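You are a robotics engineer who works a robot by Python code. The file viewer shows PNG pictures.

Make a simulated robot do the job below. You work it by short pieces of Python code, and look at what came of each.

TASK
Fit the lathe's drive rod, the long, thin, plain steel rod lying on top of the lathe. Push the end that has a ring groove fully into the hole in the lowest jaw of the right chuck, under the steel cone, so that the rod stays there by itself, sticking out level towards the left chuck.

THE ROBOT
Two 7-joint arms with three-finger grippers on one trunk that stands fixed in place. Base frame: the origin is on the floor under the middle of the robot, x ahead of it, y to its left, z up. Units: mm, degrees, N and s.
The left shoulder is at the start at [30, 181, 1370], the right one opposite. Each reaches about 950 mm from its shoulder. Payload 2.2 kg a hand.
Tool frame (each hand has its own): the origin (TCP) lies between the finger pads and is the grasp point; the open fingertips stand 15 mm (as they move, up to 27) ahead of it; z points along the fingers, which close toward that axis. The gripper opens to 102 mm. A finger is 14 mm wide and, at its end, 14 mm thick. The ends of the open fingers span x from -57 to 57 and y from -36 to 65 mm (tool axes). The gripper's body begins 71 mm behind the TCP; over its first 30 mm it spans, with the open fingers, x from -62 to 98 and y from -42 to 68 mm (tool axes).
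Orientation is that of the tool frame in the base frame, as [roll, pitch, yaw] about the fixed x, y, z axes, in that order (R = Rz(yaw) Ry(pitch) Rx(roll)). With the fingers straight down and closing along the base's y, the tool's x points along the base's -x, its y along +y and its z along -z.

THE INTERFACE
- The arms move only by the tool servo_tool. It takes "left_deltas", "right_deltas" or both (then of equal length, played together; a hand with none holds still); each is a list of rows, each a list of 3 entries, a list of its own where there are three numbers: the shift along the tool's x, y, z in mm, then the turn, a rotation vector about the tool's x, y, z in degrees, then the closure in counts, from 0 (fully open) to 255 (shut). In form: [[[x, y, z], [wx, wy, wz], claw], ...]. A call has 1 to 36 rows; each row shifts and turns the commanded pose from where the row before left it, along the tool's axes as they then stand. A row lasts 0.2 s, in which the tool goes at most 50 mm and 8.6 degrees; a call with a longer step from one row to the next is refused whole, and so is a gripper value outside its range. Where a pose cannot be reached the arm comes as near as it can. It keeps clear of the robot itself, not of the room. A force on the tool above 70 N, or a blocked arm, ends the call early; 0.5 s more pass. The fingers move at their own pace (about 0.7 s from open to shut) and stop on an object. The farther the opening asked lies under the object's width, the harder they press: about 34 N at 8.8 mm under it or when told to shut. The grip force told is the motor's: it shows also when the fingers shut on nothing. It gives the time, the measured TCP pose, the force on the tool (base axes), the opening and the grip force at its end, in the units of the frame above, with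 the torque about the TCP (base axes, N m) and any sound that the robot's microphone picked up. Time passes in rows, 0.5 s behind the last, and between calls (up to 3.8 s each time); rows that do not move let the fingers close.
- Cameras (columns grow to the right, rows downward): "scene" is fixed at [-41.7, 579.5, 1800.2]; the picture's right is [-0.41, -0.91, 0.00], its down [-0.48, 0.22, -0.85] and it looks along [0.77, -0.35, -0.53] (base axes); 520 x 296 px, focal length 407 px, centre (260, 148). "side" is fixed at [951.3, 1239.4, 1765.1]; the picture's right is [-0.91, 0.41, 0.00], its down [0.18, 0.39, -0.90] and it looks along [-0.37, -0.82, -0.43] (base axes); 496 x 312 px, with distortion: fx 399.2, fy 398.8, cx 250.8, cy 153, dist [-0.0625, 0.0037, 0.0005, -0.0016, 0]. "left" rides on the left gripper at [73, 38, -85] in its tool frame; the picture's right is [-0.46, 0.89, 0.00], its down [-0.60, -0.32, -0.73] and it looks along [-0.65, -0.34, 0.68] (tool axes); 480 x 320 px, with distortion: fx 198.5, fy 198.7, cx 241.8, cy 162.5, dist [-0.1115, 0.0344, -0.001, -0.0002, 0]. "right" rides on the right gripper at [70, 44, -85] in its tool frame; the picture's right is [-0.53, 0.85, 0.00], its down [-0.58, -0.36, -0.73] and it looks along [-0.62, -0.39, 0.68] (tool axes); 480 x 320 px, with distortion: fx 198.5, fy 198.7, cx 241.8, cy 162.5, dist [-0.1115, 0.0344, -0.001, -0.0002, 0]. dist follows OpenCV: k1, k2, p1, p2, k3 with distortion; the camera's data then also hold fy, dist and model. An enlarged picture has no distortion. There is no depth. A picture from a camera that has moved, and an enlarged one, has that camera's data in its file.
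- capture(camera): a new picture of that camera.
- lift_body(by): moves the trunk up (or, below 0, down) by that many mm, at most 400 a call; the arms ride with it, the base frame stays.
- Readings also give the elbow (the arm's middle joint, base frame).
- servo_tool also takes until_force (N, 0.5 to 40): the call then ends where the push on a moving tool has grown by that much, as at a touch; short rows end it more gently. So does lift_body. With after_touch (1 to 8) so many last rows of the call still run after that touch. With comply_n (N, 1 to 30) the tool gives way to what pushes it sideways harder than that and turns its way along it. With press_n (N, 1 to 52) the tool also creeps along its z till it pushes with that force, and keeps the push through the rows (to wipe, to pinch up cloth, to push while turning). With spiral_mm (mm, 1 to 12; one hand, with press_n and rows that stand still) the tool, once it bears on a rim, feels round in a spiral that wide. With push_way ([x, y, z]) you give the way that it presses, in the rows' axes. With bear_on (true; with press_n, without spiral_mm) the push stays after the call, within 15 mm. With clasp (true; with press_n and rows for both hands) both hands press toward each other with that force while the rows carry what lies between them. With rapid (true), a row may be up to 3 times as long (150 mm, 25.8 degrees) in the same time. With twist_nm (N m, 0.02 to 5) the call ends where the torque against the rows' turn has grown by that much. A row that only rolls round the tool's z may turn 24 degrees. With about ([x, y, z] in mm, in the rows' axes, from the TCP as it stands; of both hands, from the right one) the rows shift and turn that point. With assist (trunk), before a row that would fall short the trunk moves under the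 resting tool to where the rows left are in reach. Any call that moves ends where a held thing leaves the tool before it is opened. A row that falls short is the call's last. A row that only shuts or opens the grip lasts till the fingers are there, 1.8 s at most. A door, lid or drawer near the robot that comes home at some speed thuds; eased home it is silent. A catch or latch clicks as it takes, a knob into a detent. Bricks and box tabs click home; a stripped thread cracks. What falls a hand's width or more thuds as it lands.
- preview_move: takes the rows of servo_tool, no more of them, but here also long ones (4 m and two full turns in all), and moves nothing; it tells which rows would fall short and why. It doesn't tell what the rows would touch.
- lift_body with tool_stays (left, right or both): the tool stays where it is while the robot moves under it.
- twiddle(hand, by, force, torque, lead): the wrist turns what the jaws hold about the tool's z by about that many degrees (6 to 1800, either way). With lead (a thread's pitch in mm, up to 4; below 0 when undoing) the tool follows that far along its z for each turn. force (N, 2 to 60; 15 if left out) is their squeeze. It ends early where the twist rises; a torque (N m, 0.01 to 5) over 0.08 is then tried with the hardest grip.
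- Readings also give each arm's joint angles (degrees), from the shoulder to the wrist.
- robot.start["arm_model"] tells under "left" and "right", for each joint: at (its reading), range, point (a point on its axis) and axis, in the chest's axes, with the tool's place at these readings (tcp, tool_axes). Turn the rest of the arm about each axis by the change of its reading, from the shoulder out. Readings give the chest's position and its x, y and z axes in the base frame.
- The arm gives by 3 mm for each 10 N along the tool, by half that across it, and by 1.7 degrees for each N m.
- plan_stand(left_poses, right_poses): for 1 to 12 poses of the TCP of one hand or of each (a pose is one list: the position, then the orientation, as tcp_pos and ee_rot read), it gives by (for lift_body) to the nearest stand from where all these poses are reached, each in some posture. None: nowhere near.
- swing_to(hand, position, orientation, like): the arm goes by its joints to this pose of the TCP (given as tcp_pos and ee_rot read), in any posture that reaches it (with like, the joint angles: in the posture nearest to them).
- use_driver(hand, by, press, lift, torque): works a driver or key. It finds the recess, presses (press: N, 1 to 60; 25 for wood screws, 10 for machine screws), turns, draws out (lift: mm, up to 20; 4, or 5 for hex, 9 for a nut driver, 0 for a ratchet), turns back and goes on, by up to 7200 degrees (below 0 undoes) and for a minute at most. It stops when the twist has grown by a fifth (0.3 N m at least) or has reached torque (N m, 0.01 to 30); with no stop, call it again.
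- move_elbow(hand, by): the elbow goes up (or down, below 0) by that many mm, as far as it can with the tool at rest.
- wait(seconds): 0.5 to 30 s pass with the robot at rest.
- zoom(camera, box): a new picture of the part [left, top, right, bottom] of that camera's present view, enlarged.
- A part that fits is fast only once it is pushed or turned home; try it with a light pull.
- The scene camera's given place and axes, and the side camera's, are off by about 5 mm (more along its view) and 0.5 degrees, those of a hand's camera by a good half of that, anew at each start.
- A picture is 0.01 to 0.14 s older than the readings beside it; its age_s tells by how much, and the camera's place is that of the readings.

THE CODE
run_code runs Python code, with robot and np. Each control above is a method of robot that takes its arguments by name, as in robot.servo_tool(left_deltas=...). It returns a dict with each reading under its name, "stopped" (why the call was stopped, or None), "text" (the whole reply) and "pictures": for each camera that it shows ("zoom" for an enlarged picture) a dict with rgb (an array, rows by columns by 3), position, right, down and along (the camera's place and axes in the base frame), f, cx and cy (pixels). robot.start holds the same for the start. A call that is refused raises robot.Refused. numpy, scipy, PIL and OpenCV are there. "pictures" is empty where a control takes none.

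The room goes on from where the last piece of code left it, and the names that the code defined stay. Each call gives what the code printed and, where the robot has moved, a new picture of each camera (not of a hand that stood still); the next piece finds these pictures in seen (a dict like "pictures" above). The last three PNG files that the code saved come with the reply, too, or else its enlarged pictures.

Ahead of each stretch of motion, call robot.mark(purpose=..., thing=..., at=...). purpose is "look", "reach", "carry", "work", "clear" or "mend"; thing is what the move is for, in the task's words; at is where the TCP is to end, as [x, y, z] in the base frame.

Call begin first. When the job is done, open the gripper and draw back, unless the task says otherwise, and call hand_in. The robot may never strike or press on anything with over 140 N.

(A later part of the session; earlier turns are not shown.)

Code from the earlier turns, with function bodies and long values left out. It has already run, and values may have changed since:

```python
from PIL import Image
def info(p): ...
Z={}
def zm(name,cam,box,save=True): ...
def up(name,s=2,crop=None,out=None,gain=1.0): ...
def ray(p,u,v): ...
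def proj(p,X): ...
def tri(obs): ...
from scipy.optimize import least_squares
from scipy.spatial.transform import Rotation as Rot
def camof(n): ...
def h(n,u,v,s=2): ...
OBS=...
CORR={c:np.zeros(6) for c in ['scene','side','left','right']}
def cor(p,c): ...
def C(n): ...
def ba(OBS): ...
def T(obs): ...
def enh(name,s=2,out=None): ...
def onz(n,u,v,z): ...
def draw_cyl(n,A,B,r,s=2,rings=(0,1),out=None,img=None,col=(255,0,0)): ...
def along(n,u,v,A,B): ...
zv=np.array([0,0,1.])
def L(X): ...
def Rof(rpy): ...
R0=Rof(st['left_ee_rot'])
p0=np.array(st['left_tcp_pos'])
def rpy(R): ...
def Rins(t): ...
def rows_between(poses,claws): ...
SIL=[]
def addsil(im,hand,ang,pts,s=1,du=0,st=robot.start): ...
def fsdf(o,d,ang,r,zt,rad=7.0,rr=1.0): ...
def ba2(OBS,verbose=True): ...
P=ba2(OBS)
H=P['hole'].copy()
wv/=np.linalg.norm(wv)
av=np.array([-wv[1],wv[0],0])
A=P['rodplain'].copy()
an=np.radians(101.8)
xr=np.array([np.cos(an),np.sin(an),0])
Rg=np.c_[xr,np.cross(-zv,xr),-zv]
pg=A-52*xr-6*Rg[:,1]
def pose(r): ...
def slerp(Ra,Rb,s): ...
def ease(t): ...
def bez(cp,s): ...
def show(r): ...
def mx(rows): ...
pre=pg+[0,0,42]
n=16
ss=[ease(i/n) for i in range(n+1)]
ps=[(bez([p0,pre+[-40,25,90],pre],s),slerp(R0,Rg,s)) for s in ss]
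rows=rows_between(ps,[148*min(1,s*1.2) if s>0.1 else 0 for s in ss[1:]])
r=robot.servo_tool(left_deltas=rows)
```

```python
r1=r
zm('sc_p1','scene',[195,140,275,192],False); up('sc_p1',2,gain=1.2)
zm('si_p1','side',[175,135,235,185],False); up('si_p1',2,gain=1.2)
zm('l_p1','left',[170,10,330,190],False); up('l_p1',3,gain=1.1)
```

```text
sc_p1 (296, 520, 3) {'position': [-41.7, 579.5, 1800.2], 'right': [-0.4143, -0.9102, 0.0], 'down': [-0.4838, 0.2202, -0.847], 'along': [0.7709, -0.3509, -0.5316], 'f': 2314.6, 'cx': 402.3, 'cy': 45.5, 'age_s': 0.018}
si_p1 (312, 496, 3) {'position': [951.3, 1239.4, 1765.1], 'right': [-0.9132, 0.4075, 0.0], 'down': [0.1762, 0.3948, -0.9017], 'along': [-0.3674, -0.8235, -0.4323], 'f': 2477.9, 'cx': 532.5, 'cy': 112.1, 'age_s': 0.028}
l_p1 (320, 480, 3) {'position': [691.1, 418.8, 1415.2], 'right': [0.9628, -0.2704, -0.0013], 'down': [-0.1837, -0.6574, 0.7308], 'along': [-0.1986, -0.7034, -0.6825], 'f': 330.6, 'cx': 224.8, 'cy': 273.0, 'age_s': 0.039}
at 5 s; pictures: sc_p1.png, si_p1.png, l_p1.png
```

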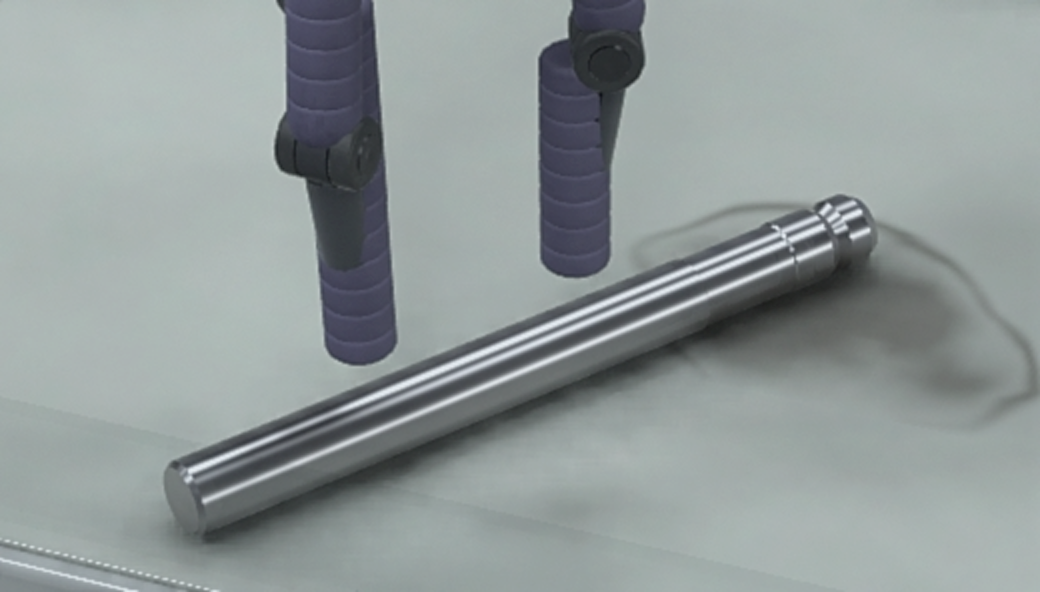

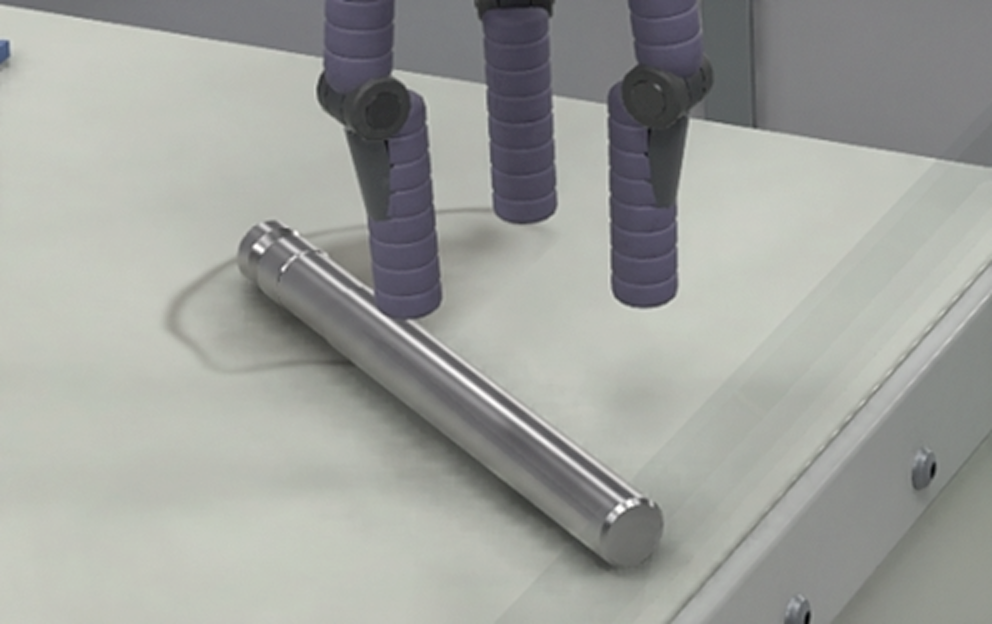

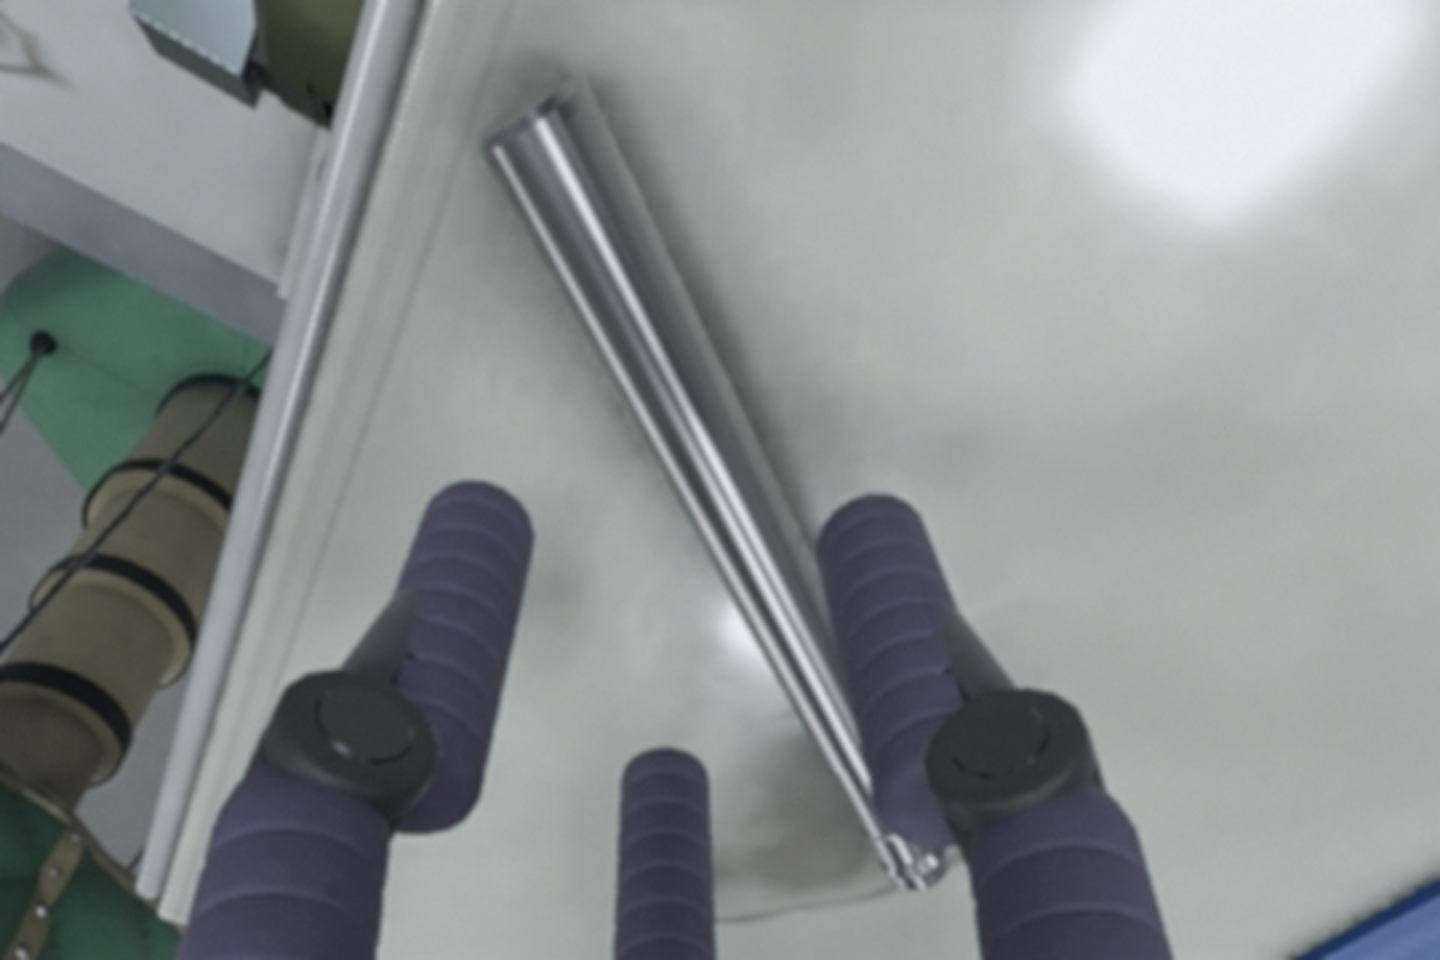

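```python
p1,R1=pose(r1)
def TL(X,p=None,R=None): return ((R1 if R is None else R).T@(X-(p1 if p is None else p))).round(1)
for nm,o in {'f-30':[h('sc_p1',361,346),h('si_p1',644,293)],'f210':[h('sc_p1',575,258),h('si_p1',525,209)],'plain':[h('sc_p1',180,500),h('si_p1',635,535)],'plain3':[h('sc_p1',180,500),h('si_p1',635,535),h('l_p1',536,107,3)]}.items():
    X,e=T(o); print(nm,X,TL(X),e)
def fit_line(sil,A0,d0,rad=None):
    e1=np.cross(d0,zv);e1/=np.linalg.norm(e1);e2=np.cross(e1,d0)
    def mk(x):
        d=d0+x[2]*e1+x[3]*e2; return A0+x[0]*e1+x[1]*e2,d/np.linalg.norm(d)
    def res(x):
        a,d=mk(x);o=[]
        for n,u,v in sil:
            c,rd=ray(C(n),u,v);m=np.cross(d,rd);m/=np.linalg.norm(m);o.append(abs((c-a)@m)-(x[4] if rad is None else rad))
        return np.array(o)
    s=least_squares(res,[0,0,0,0,8.]); a,d=mk(s.x); print('rad',s.x[4].round(2),'res',s.fun.round(2)); return a,d
sil=[h('sc_p1',200,449),h('sc_p1',450,348),h('sc_p1',660,267),h('sc_p1',230,526),h('sc_p1',450,430),h('sc_p1',690,330),
     h('si_p1',630,486),h('si_p1',450,351),h('si_p1',360,282),h('si_p1',590,546),h('si_p1',450,437),h('si_p1',340,352)]
a,d=fit_line(sil,A,xr); print(a,d,np.degrees(np.arctan2(d[1],d[0])),TL(a),R1.T@d)
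sil+=[h('l_p1',490,160,3),h('l_p1',690,510,3),h('l_p1',860,815,3),h('l_p1',600,100,3),h('l_p1',770,460,3)]
a,d=fit_line(sil,A,xr); print(a,d,np.degrees(np.arctan2(d[1],d[0])),TL(a),R1.T@d)
for nm,u,v in[('m2',699,290),('m1',785,254),('groove',826,236),('tip',862,221)]: print(nm,along('sc_p1',u/2,v/2,a,a-d))
```

```text
f-30 [ 651.5  361.1 1301.3] [ 25.1 -13.8  29.3] [0.4, 0.4]
f210 [ 661.7  313.4 1301.8] [-23.7 -13.8  28.8] [0.4, 0.4]
plain [ 667.   394.6 1264.6] [54.6  8.4 66. ] [0.1, 0.1]
plain3 [ 667.4  392.9 1264. ] [52.8  8.5 66.6] [1.6, 0.8, 2.0]
rad 7.5 res [ 0.39  0.33 -0.46  0.63 -0.17 -0.21 -0.11 -0.18  0.04 -0.1  -0.12 -0.02]
[ 666.88708961  394.19454334 1264.37447448] [-0.20650149  0.97844456 -0.00184005] 101.9174292078661 [54.2  8.2 66.2] [0.99999323 0.00318966 0.00183449]
rad 7.51 res [ 0.39  0.34 -0.44  0.61 -0.2  -0.24 -0.15 -0.23 -0.   -0.08 -0.1   0.01
  0.2  -0.15  0.12  0.1  -0.15]
[ 666.8630688   394.18952513 1264.38606786] [-0.20630049  0.9784871  -0.00176404] 101.90565778272516 [54.2  8.2 66.2] [0.99999269 0.00339497 0.00175812]
m2 (np.float64(122.0), 0.4)
m1 (np.float64(144.0), 0.2)
groove (np.float64(154.8), 0.0)
tip (np.float64(164.3), 0.0)
at 5 s; pictures: none, as the robot has not moved
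```

```python
rows=[[[0.6,1.2,5],[0,0,0],148],[[0.6,1.0,5],[0,0,0],148],[[0.6,0.8,5],[0,0,0],148]]+[[[0,0,5],[0,0,0],148]]*4+[[[0,0,4],[0,0,0],148],[[0,0,3],[0,0,0],148],[[0,0,1.3],[0,0,0],148]]
r=robot.servo_tool(left_deltas=rows,until_force=4); show(r); r2=r
p2,R2=pose(r); print(TL(p2))
zm('sc_p2','scene',[195,145,275,197],False); up('sc_p2',2,gain=1.2)
zm('si_p2','side',[175,138,235,188],False); up('si_p2',2,gain=1.2)
```

```text
stopped: None
time: 7.3
left_tcp_pos: [673.4, 343.4, 1287.3]
left_ee_rot: [-179.9, 0.0, 102.1]
left_ft_force: [-0.2, 0.2, -0.6]
left_moment: [0.0, 0.0, 0.02]
left_finger_gap: 40.3
left_gripper_force: 0.0
left_joint angles: [8.8, 48.2, -2.9, 56.5, -20.5, 75.7, -82.1]
left_elbow: [328.0, 305.4, 1569.6]
left joints allow a turn about the tool's z of: [90.0, -250.0]
trunk travel left (down, up): [-454.0, 86.0]
chest position: [3.4, 2.0, 1368.1]
[ 3.2  3.9 43.3]
sc_p2 (296, 520, 3) {'position': [-41.7, 579.5, 1800.2], 'right': [-0.4143, -0.9102, 0.0], 'down': [-0.4838, 0.2202, -0.847], 'along': [0.7709, -0.3509, -0.5316], 'f': 2314.6, 'cx': 402.3, 'cy': 17.1, 'age_s': 0.03}
si_p2 (312, 496, 3) {'position': [951.3, 1239.4, 1765.1], 'right': [-0.9132, 0.4075, 0.0], 'down': [0.1762, 0.3948, -0.9017], 'along': [-0.3674, -0.8235, -0.4323], 'f': 2482.1, 'cx': 532.9, 'cy': 93.5, 'age_s': 0.04}
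at 7 s; pictures: scene, left, side, sc_p2.png, si_p2.png
```

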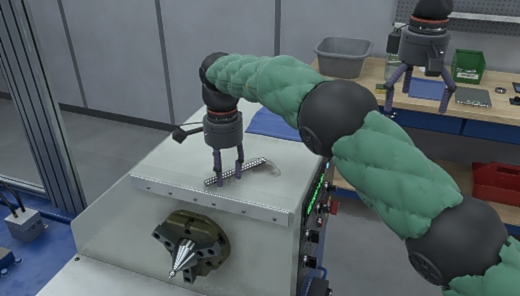

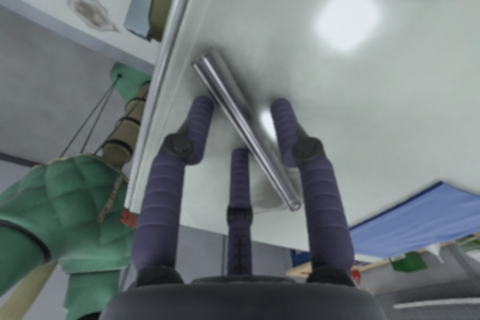

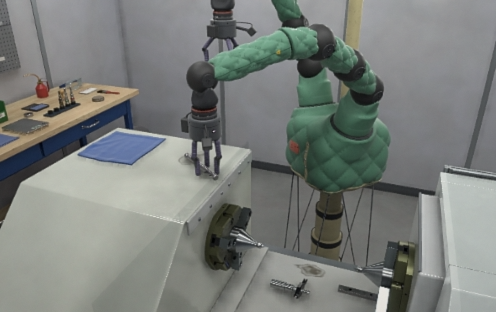

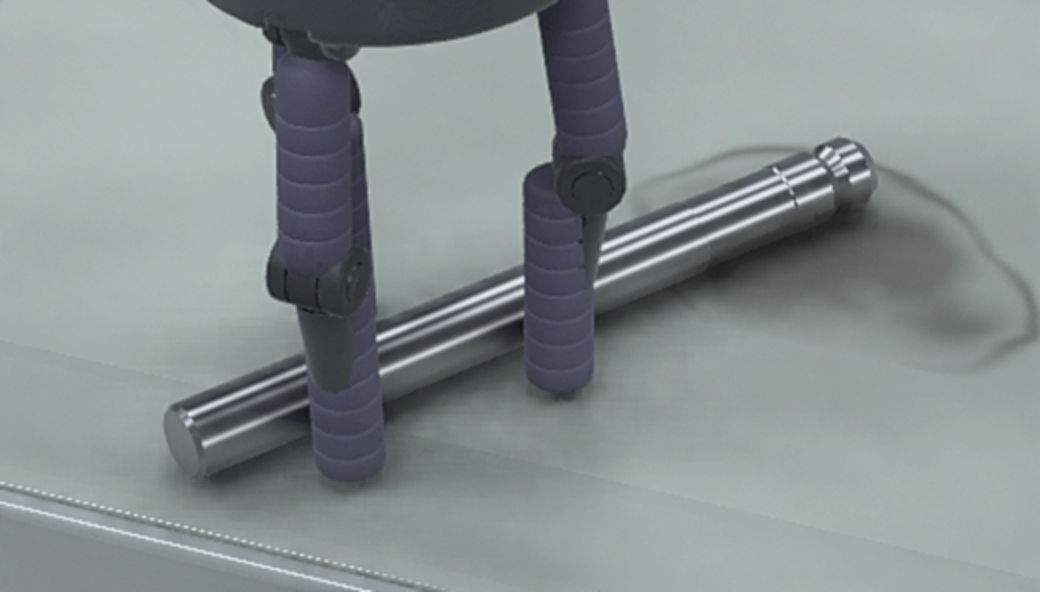

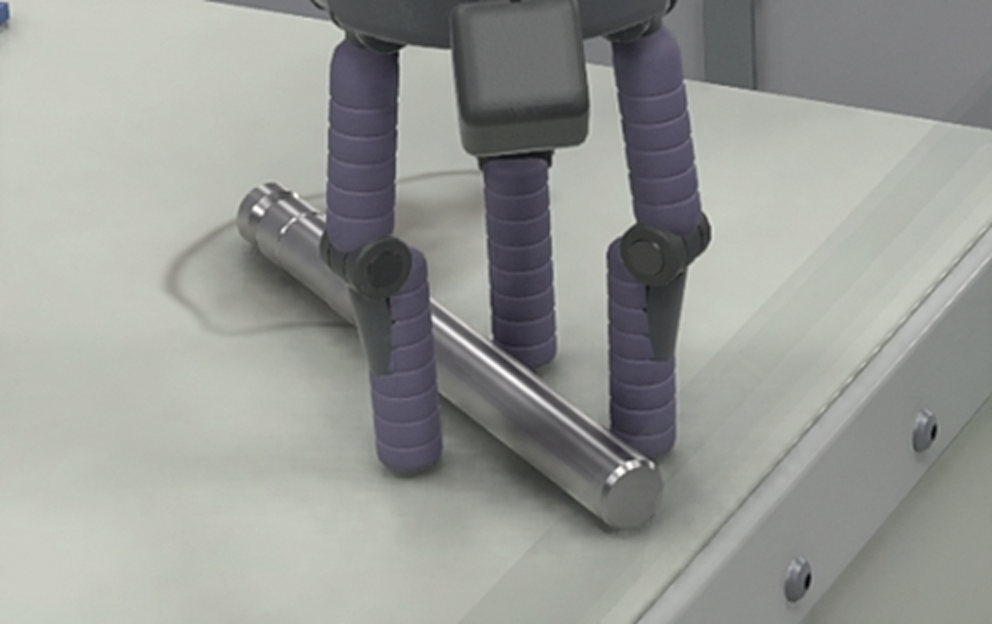

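```python
O=[0,0,0]
r=robot.servo_tool(left_deltas=[[O,O,185],[O,O,255],[O,O,255]]); show(r); r3=r
zm('si_p3','side',[175,138,235,188],False); up('si_p3',2,gain=1.2)
zm('l_p3','left',[170,40,330,220],False); up('l_p3',3,gain=1.1)
```

```text
stopped: None
time: 8.7
left_tcp_pos: [673.3, 343.3, 1287.1]
left_ee_rot: [180.0, -0.2, 102.1]
left_ft_force: [0.2, -0.1, 0.5]
left_mean force: [-0.27, 0.0, 0.13]
left_moment: [-0.05, -0.01, -0.03]
left_finger_gap: 21.9
left_gripper_force: 34.2
left_joint angles: [8.7, 48.0, -2.8, 56.8, -20.8, 75.4, -81.9]
left_elbow: [323.1, 302.0, 1572.2]
left joints allow a turn about the tool's z of: [90.0, -250.0]
trunk travel left (down, up): [-454.0, 86.0]
chest position: [3.4, 2.1, 1368.1]
si_p3 (312, 496, 3) {'position': [951.3, 1239.4, 1765.1], 'right': [-0.9132, 0.4075, 0.0], 'down': [0.1762, 0.3948, -0.9017], 'along': [-0.3674, -0.8235, -0.4323], 'f': 2482.1, 'cx': 532.9, 'cy': 93.5, 'age_s': 0.036}
l_p3 (320, 480, 3) {'position': [695.1, 421.2, 1372.0], 'right': [0.9627, -0.2707, 0.0006], 'down': [-0.1856, -0.6587, 0.7291], 'along': [-0.197, -0.702, -0.6844], 'f': 336.2, 'cx': 224.8, 'cy': 219.4, 'age_s': 0.014}
at 9 s; pictures: scene, left, side, si_p3.png, l_p3.png
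```

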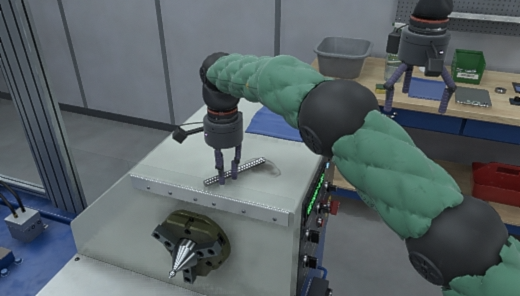

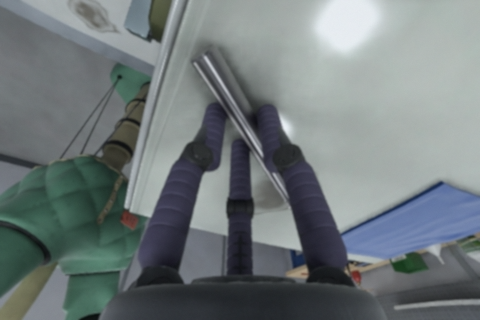

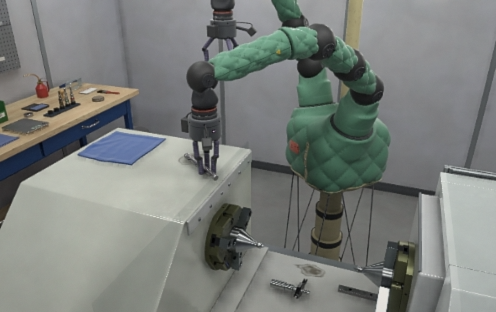

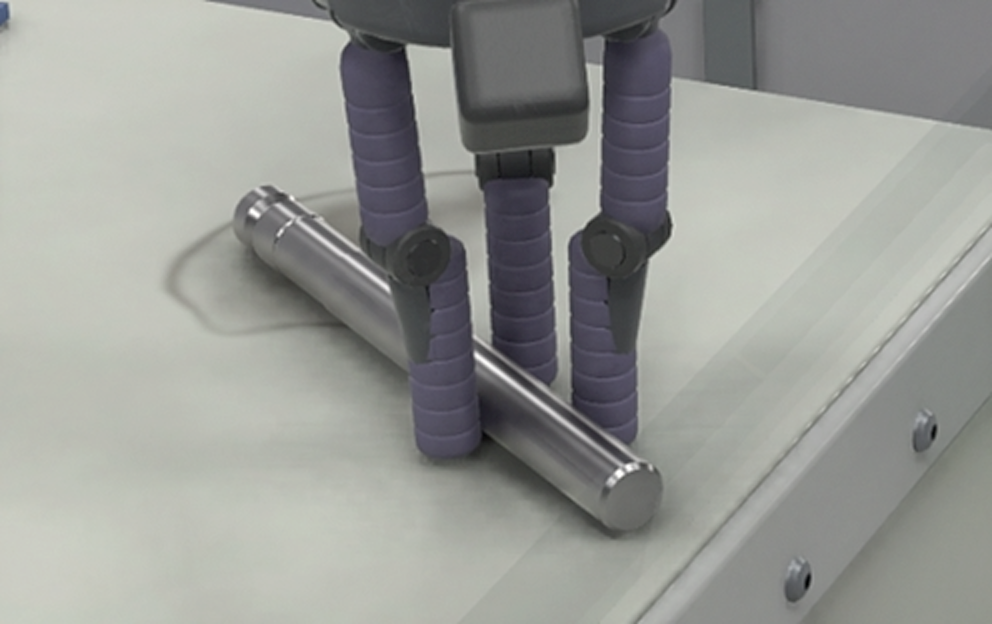

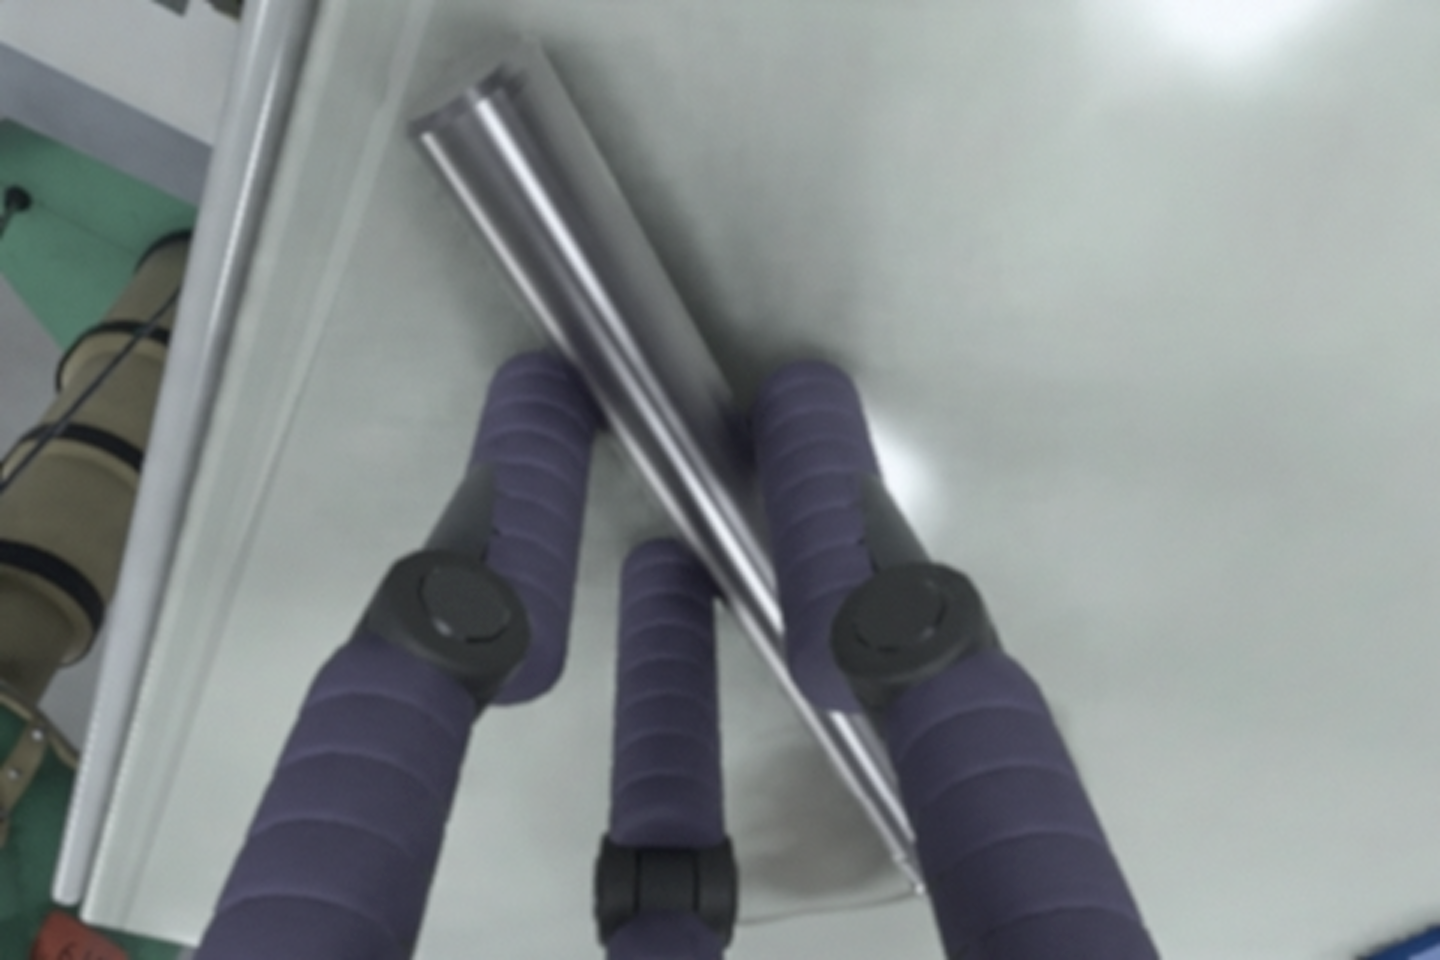

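```python
TILT=58; Ri=Rins(TILT); g=np.array([0,4.7,21.5])
pins=H+139*av-Ri@g
robot.mark(purpose='carry',thing='drive rod',at=pins.round(1).tolist())
r=robot.servo_tool(left_deltas=[[[0,0,-z],O,255] for z in(4,10,14,14,8)]); show(r); r4=r
zm('si_p4','side',[175,122,235,172],False); up('si_p4',2,gain=1.2)
zm('sc_p4','scene',[195,125,275,177],False); up('sc_p4',2,gain=1.2)
Z['si_0']=robot.start['pictures']['side']
for u,v in[(440,173),(419,194),(445,166)]:
    o,d=ray(C('si_0'),u,v); t=(-235-(o-H)@wv)/(d@wv); print(L(o+t*d))
```

```text
stopped: None
time: 10.2
left_tcp_pos: [672.7, 342.6, 1336.2]
left_ee_rot: [179.9, -0.4, 102.1]
left_ft_force: [0.3, -0.3, -1.1]
left_moment: [0.07, 0.01, 0.01]
left_finger_gap: 21.9
left_gripper_force: 34.1
left_joint angles: [7.2, 48.0, -5.1, 52.7, -20.6, 82.1, -82.8]
left_elbow: [321.2, 298.1, 1580.4]
left joints allow a turn about the tool's z of: [80.0, -250.0]
trunk travel left (down, up): [-454.0, 86.0]
chest position: [3.6, 1.9, 1368.1]
si_p4 (312, 496, 3) {'position': [951.3, 1239.4, 1765.1], 'right': [-0.9132, 0.4075, 0.0], 'down': [0.1762, 0.3948, -0.9017], 'along': [-0.3674, -0.8235, -0.4323], 'f': 2482.1, 'cx': 533.2, 'cy': 193.3, 'age_s': 0.038}
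sc_p4 (296, 520, 3) {'position': [-41.7, 579.5, 1800.2], 'right': [-0.4143, -0.9102, 0.0], 'down': [-0.4838, 0.2202, -0.847], 'along': [0.7709, -0.3509, -0.5316], 'f': 2314.6, 'cx': 402.3, 'cy': 130.9, 'age_s': 0.028}
[ 461.4 -235.   219.4]
[ 422.3 -235.   147.6]
[ 469.3 -235.   241.2]
at 10 s; pictures: scene, left, side, si_p4.png, sc_p4.png
```

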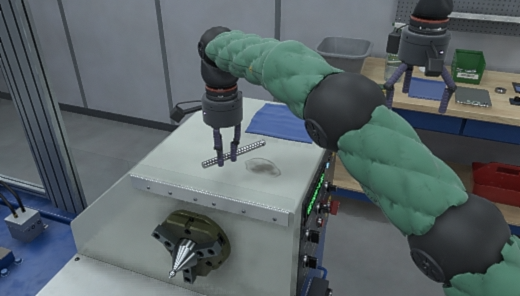

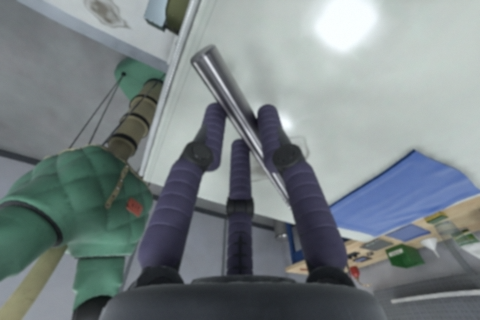

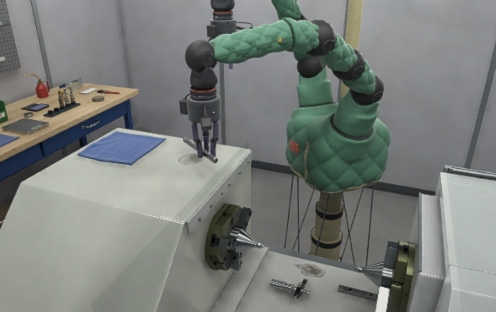

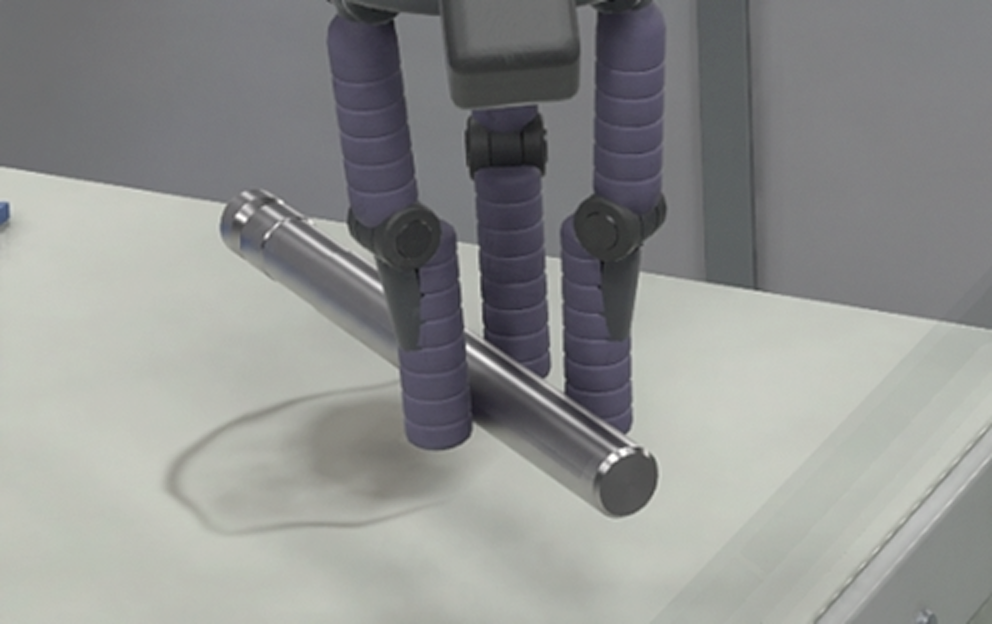

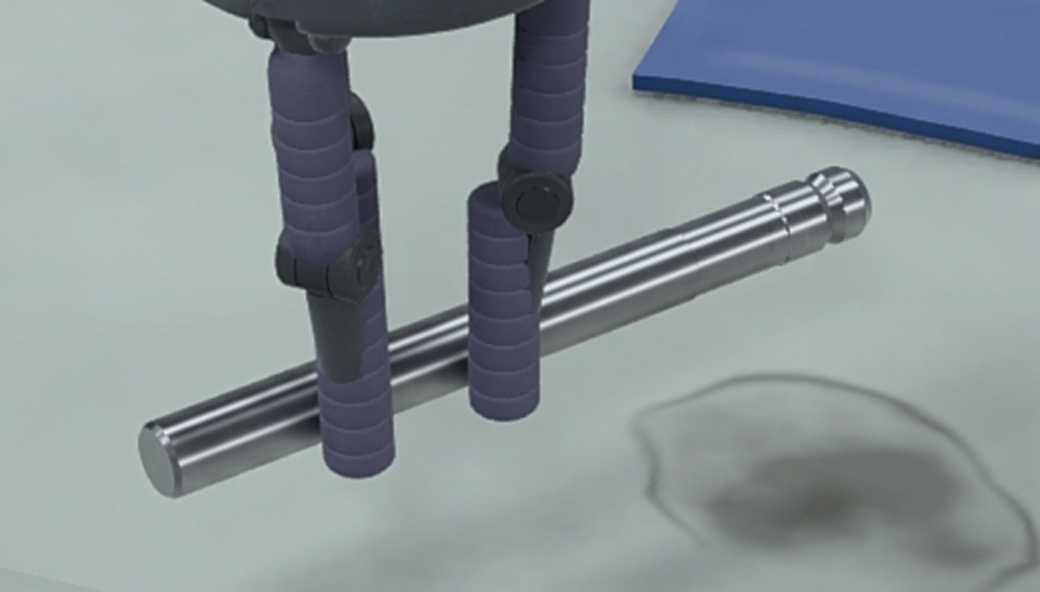

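```python
p4,R4=pose(r4)
E,e=T([h('sc_p4',156,461),h('si_p4',628,485)]); print(E,e,TL(E,p4,R4))
sil=[h('sc_p4',175,414),h('sc_p4',300,368),h('sc_p4',440,313),h('sc_p4',650,235),h('sc_p4',200,489),h('sc_p4',300,451),h('sc_p4',570,345),h('sc_p4',680,302),
     h('si_p4',610,431),h('si_p4',520,367),h('si_p4',360,255),h('si_p4',580,498),h('si_p4',490,431),h('si_p4',350,332)]
a,d=fit_line(sil,E,R4[:,0]); print(a,d,TL(a,p4,R4),R4.T@d)
E_t=R4.T@(a-p4); d_t=R4.T@d; LEN=167.5
g=E_t-d_t*E_t[0]/d_t[0]; print('g',g)
def W(a,w,z): return H+a*av+w*wv+z*zv
G0=p4+R4@g; print(L(G0))
from scipy.interpolate import CubicSpline
kp=np.array([L(G0),[-50,-55,277],[60,-58,272],[140,-62,205],[163,-62,110],[160,-48,30],[150,-22,2],[140,0,0]])
u=np.r_[0,np.cumsum(np.linalg.norm(np.diff(kp,axis=0),axis=1))];u/=u[-1]; cs=CubicSpline(u,kp,bc_type='natural')
n=30; ps=[]
for i in range(n+1):
    s=ease(i/n); R=slerp(R4,Rins(0),ease(s/0.55))@Rins(0).T@Rins(TILT*ease((s-0.2)/0.72))
    ps.append((W(*cs(s))-R@g,R))
ps[0]=(p4,R4)
rows=rows_between(ps,[255]*n); print(mx(rows))
for p,R in ps[::2]: print('tip',L(p+R@(E_t-LEN*d_t)),'cam',L(p+R@[98,45,-90]),'wrist',L(p+R@[0,0,-228]))
print(robot.preview_move(left_deltas=rows)['text'])
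```

```text
[ 667.1  395.6 1313.9] [0.2, 0.2] [52.8  5.6 22.7]
rad 7.36 res [ 0.13 -0.11  0.24 -0.05  0.01  0.18  0.03 -0.   -0.2  -0.02  0.   -0.01
 -0.31  0.1 ]
[ 666.86427767  395.55446004 1313.20049272] [-0.20535228  0.97868301 -0.00316298] [52.8  5.4 23.4] [0.99993904 0.0043424  0.01015165]
g [ 0.          5.1239079  22.84190139]
[-119.   -55.   254.7]
(np.float64(27.799957019096933), np.float64(6.047984959080416))
tip [-215.  -117.7  255. ] cam [-58.9  31.1 368.3] wrist [-117.4  -60.6  505.5]
tip [-208.8 -117.5  257.4] cam [-52.5  31.1 370.7] wrist [-111.1  -60.6  507.9]
tip [-191.7 -116.3  264. ] cam [-33.7  30.4 377.2] wrist [-93.4 -60.5 514.5]
tip [-166.2 -112.3  273.2] cam [ -2.2  27.9 386.2] wrist [-65.6 -60.5 523.5]
tip [-133.4 -104.1  281.1] cam [ 41.9  21.8 394. ] wrist [-28.5 -60.9 531.4]
tip [-93.7 -92.  282.5] cam [ 96.7   9.3 395.8] wrist [ 17.6 -66.5 532.5]
tip [-49.3 -78.1 271.5] cam [155.6 -15.6 387.5] wrist [ 69.  -92.2 519.1]
tip [ -5.6 -66.9 243.7] cam [206.3 -48.6 362.3] wrist [ 112.4 -135.   482.3]
tip [ 27.4 -63.1 202. ] cam [240.  -79.4 319.7] wrist [ 142.  -183.6  420.8]
tip [ 43.5 -63.6 152.6] cam [ 256.2 -103.4  264.5] wrist [ 158.2 -225.8  342.5]
tip [ 48.8 -63.  102.6] cam [ 261.4 -120.8  206.3] wrist [ 163.4 -254.5  262.9]
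tip [ 48.6 -58.8  58.1] cam [ 261.3 -127.5  154.9] wrist [ 163.3 -266.5  196.7]
tip [ 43.8 -44.9  22.3] cam [ 256.5 -117.9  116. ] wrist [ 158.5 -258.6  151.4]
tip [ 35.9 -24.5   2.7] cam [248.5 -97.8  96.1] wrist [ 150.5 -238.7  131.1]
tip [28.3 -7.6  0. ] cam [240.9 -80.9  93.4] wrist [ 142.9 -221.8  128.4]
tip [25.3 -1.3  0.2] cam [238.  -74.6  93.6] wrist [ 140.  -215.4  128.6]
every row is in reach
at 10 s; pictures: scene, side
```

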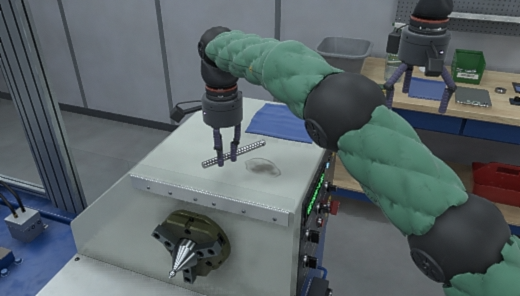

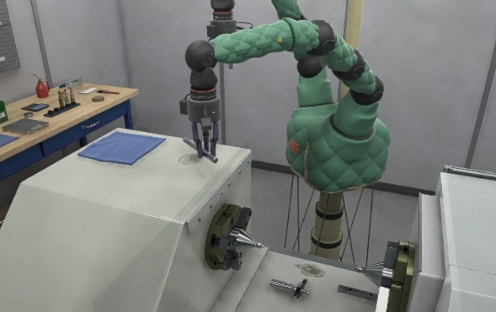

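```python
M=robot.start['arm_model']['left']
def fk(q,rr):
    Rm=np.eye(3);t=np.zeros(3);ax=[];pt=[]
    for i in range(7):
        a_=np.array(M['axis'][i]);a_/=np.linalg.norm(a_);c=np.array(M['point'][i])
        ax.append(Rm@a_);pt.append(Rm@c+t)
        Q=Rot.from_rotvec(a_*np.radians(q[i]-M['at'][i])).as_matrix(); t=t+Rm@(c-Q@c); Rm=Rm@Q
    Cx=np.array(rr['chest axes']).T;cp=np.array(rr['chest position'])
    return Cx@(Rm@M['tcp']+t)+cp,Cx@Rm@np.array(M['tool_axes']).T,np.array(ax)@Cx.T,np.array(pt)@Cx.T+cp
def sim(ps,rr,every=2):
    q=np.array(rr['left_joint angles'],float)
    for k,(p,R) in enumerate(ps):
        for it in range(40):
            pp,RR,ax,pt=fk(q,rr); J=np.vstack([np.cross(ax,pp-pt).T/300,ax.T])
            e=np.r_[(p-pp)/300,Rot.from_matrix(R@RR.T).as_rotvec()]
            q+=0.25*np.degrees(J.T@np.linalg.solve(J@J.T+1e-4*np.eye(6),e))
        if k%every==0: print(k,q.round(0),'elbow',L(pt[3]),np.linalg.svd(J)[1][-1].round(2))
# aim so that the rod (not the tool) is on the hole's axis
fix=Rot.from_rotvec(np.cross(d_t,[1,0,0])).as_matrix()
kp[-1]=[134,0,0]; kp[-2]=[147,-22,2]
u=np.r_[0,np.cumsum(np.linalg.norm(np.diff(kp,axis=0),axis=1))];u/=u[-1]; cs=CubicSpline(u,kp,bc_type='natural')
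ps=[]
for i in range(n+1):
    s=ease(i/n); R=slerp(R4,Rins(0),ease(s/0.55))@Rins(0).T@Rins(TILT*ease((s-0.2)/0.72))@slerp(np.eye(3),fix,s)
    ps.append((W(*cs(s))-R@g,R))
ps[0]=(p4,R4); rows=rows_between(ps,[255]*n)
ext=ps+[(ps[-1][0]-k*av,ps[-1][1]) for k in(33,66)]
sim(ext,r4)
print(robot.preview_move(left_deltas=rows_between(ext,[255]*40))['text'])
print(L(ps[-1][0]+ps[-1][1]@(E_t-LEN*d_t)))
```

```text
0 [  7.  50.  -6.  51. -20.  83. -83.] elbow [  94.3 -336.4  512.6] 0.23
2 [  8.  49.  -5.  52. -20.  83. -83.] elbow [  99.4 -337.3  516.9] 0.24
4 [  9.  46.  -5.  55. -20.  82. -83.] elbow [ 113.2 -340.   528.3] 0.26
6 [ 10.  42.  -5.  59. -20.  81. -83.] elbow [ 133.8 -344.9  543.5] 0.28
8 [ 13.  37.  -4.  63. -20.  79. -80.] elbow [ 159.6 -352.2  560. ] 0.31
10 [ 16.  31.  -3.  70. -20.  75. -75.] elbow [ 191.1 -364.6  578.5] 0.35
12 [ 20.  22.   0.  81. -23.  64. -68.] elbow [ 228.3 -390.2  602.1] 0.39
14 [ 24.  13.   5.  94. -31.  47. -57.] elbow [ 258.3 -419.2  619.5] 0.35
16 [ 29.   6.  13. 105. -55.  28. -34.] elbow [ 273.5 -434.6  621.4] 0.21
18 [  33.   -8.   43.   98. -104.   21.   13.] elbow [ 273.1 -442.8  587.2] 0.18
20 [  36.  -18.   73.   82. -140.   26.   45.] elbow [ 264.3 -454.2  527.3] 0.21
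22 [  38.  -15.   84.   73. -156.   34.   60.] elbow [ 255.6 -440.9  480.7] 0.26
24 [  39.   -6.   86.   65. -161.   39.   64.] elbow [ 246.6 -418.9  444.4] 0.29
26 [  39.    1.   84.   59. -160.   39.   63.] elbow [ 237.8 -401.3  423.4] 0.3
28 [  38.    5.   82.   56. -158.   38.   62.] elbow [ 231.6 -392.   416.1] 0.29
30 [  38.    6.   81.   55. -157.   37.   61.] elbow [ 229.3 -388.8  414.2] 0.29
32 [  30.   12.   78.   52. -146.   40.   55.] elbow [ 194.3 -379.9  407. ] 0.31
every row is in reach
[19.3 -0.   0. ]
at 10 s; pictures: scene, side
```

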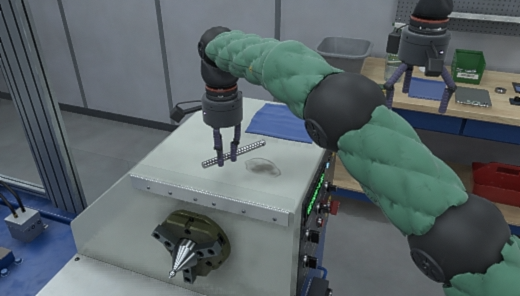

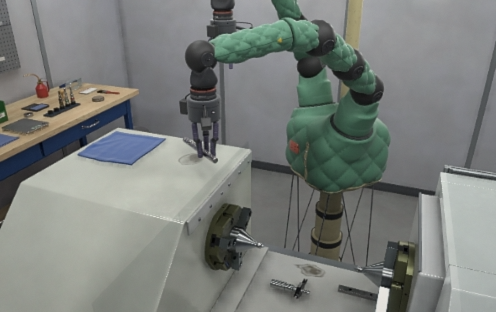

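```python
robot.mark(purpose='carry',thing='drive rod',at=ps[-1][0].round(1).tolist())
r=robot.servo_tool(left_deltas=rows); show(r); r5=r; print(ps[-1][0],rpy(ps[-1][1]))
p5,R5=pose(r); print('tip',L(p5+R5@(E_t-LEN*d_t)),'end',L(p5+R5@E_t))
zm('si_p5','side',[222,232,312,292],False); up('si_p5',3,gain=1.3)
zm('sc_p5','scene',[140,250,215,296],False); up('sc_p5',3,gain=1.4)
zm('l_p5','left',[240,160,340,250],False); up('l_p5',3,gain=1.3)
```

```text
stopped: stopped in row 30 (left hand): the held thing left the tool; the commanded pose is now the measured one
time: 16.6
left_tcp_pos: [522.3, 544.2, 1066.4]
left_ee_rot: [122.3, 0.3, 135.3]
left_ft_force: [-0.3, 0.3, 0.2]
left_moment: [0.01, -0.01, -0.02]
left_finger_gap: 0.0
left_gripper_force: 34.0
left_joint angles: [37.6, 4.6, 82.2, 55.5, -157.8, 37.0, 61.8]
left_elbow: [193.4, 352.5, 1475.0]
left joints allow a turn about the tool's z of: [240.0, -110.0]
trunk travel left (down, up): [-454.0, 86.0]
chest position: [3.4, 0.7, 1368.3]
stopped in row 30 (left hand): the held thing left the tool; the commanded pose is now the measured one
[ 522.37588732  545.87909781 1066.46654785] [122.0, -0.1, 135.6]
tip [18.  -1.9  0.6] end [185.5  -1.   -0.6]
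si_p5 (312, 496, 3) {'position': [951.3, 1239.4, 1765.1], 'right': [-0.9132, 0.4075, 0.0], 'down': [0.1762, 0.3948, -0.9017], 'along': [-0.3674, -0.8235, -0.4323], 'f': 2033.0, 'cx': 164.0, 'cy': -403.8, 'age_s': 0.044}
sc_p5 (296, 520, 3) {'position': [-41.7, 579.5, 1800.2], 'right': [-0.4143, -0.9102, 0.0], 'down': [-0.4838, 0.2202, -0.847], 'along': [0.7709, -0.3509, -0.5316], 'f': 2616.6, 'cx': 790.9, 'cy': -656.3, 'age_s': 0.033}
l_p5 (320, 480, 3) {'position': [433.8, 558.7, 1142.7], 'right': [0.6598, 0.012, 0.7513], 'down': [-0.1229, -0.9846, 0.1237], 'along': [0.7412, -0.174, -0.6483], 'f': 673.5, 'cx': 68.2, 'cy': 8.4, 'age_s': 0.021}
at 17 s; pictures: scene, left, side, si_p5.png, sc_p5.png, l_p5.png
```

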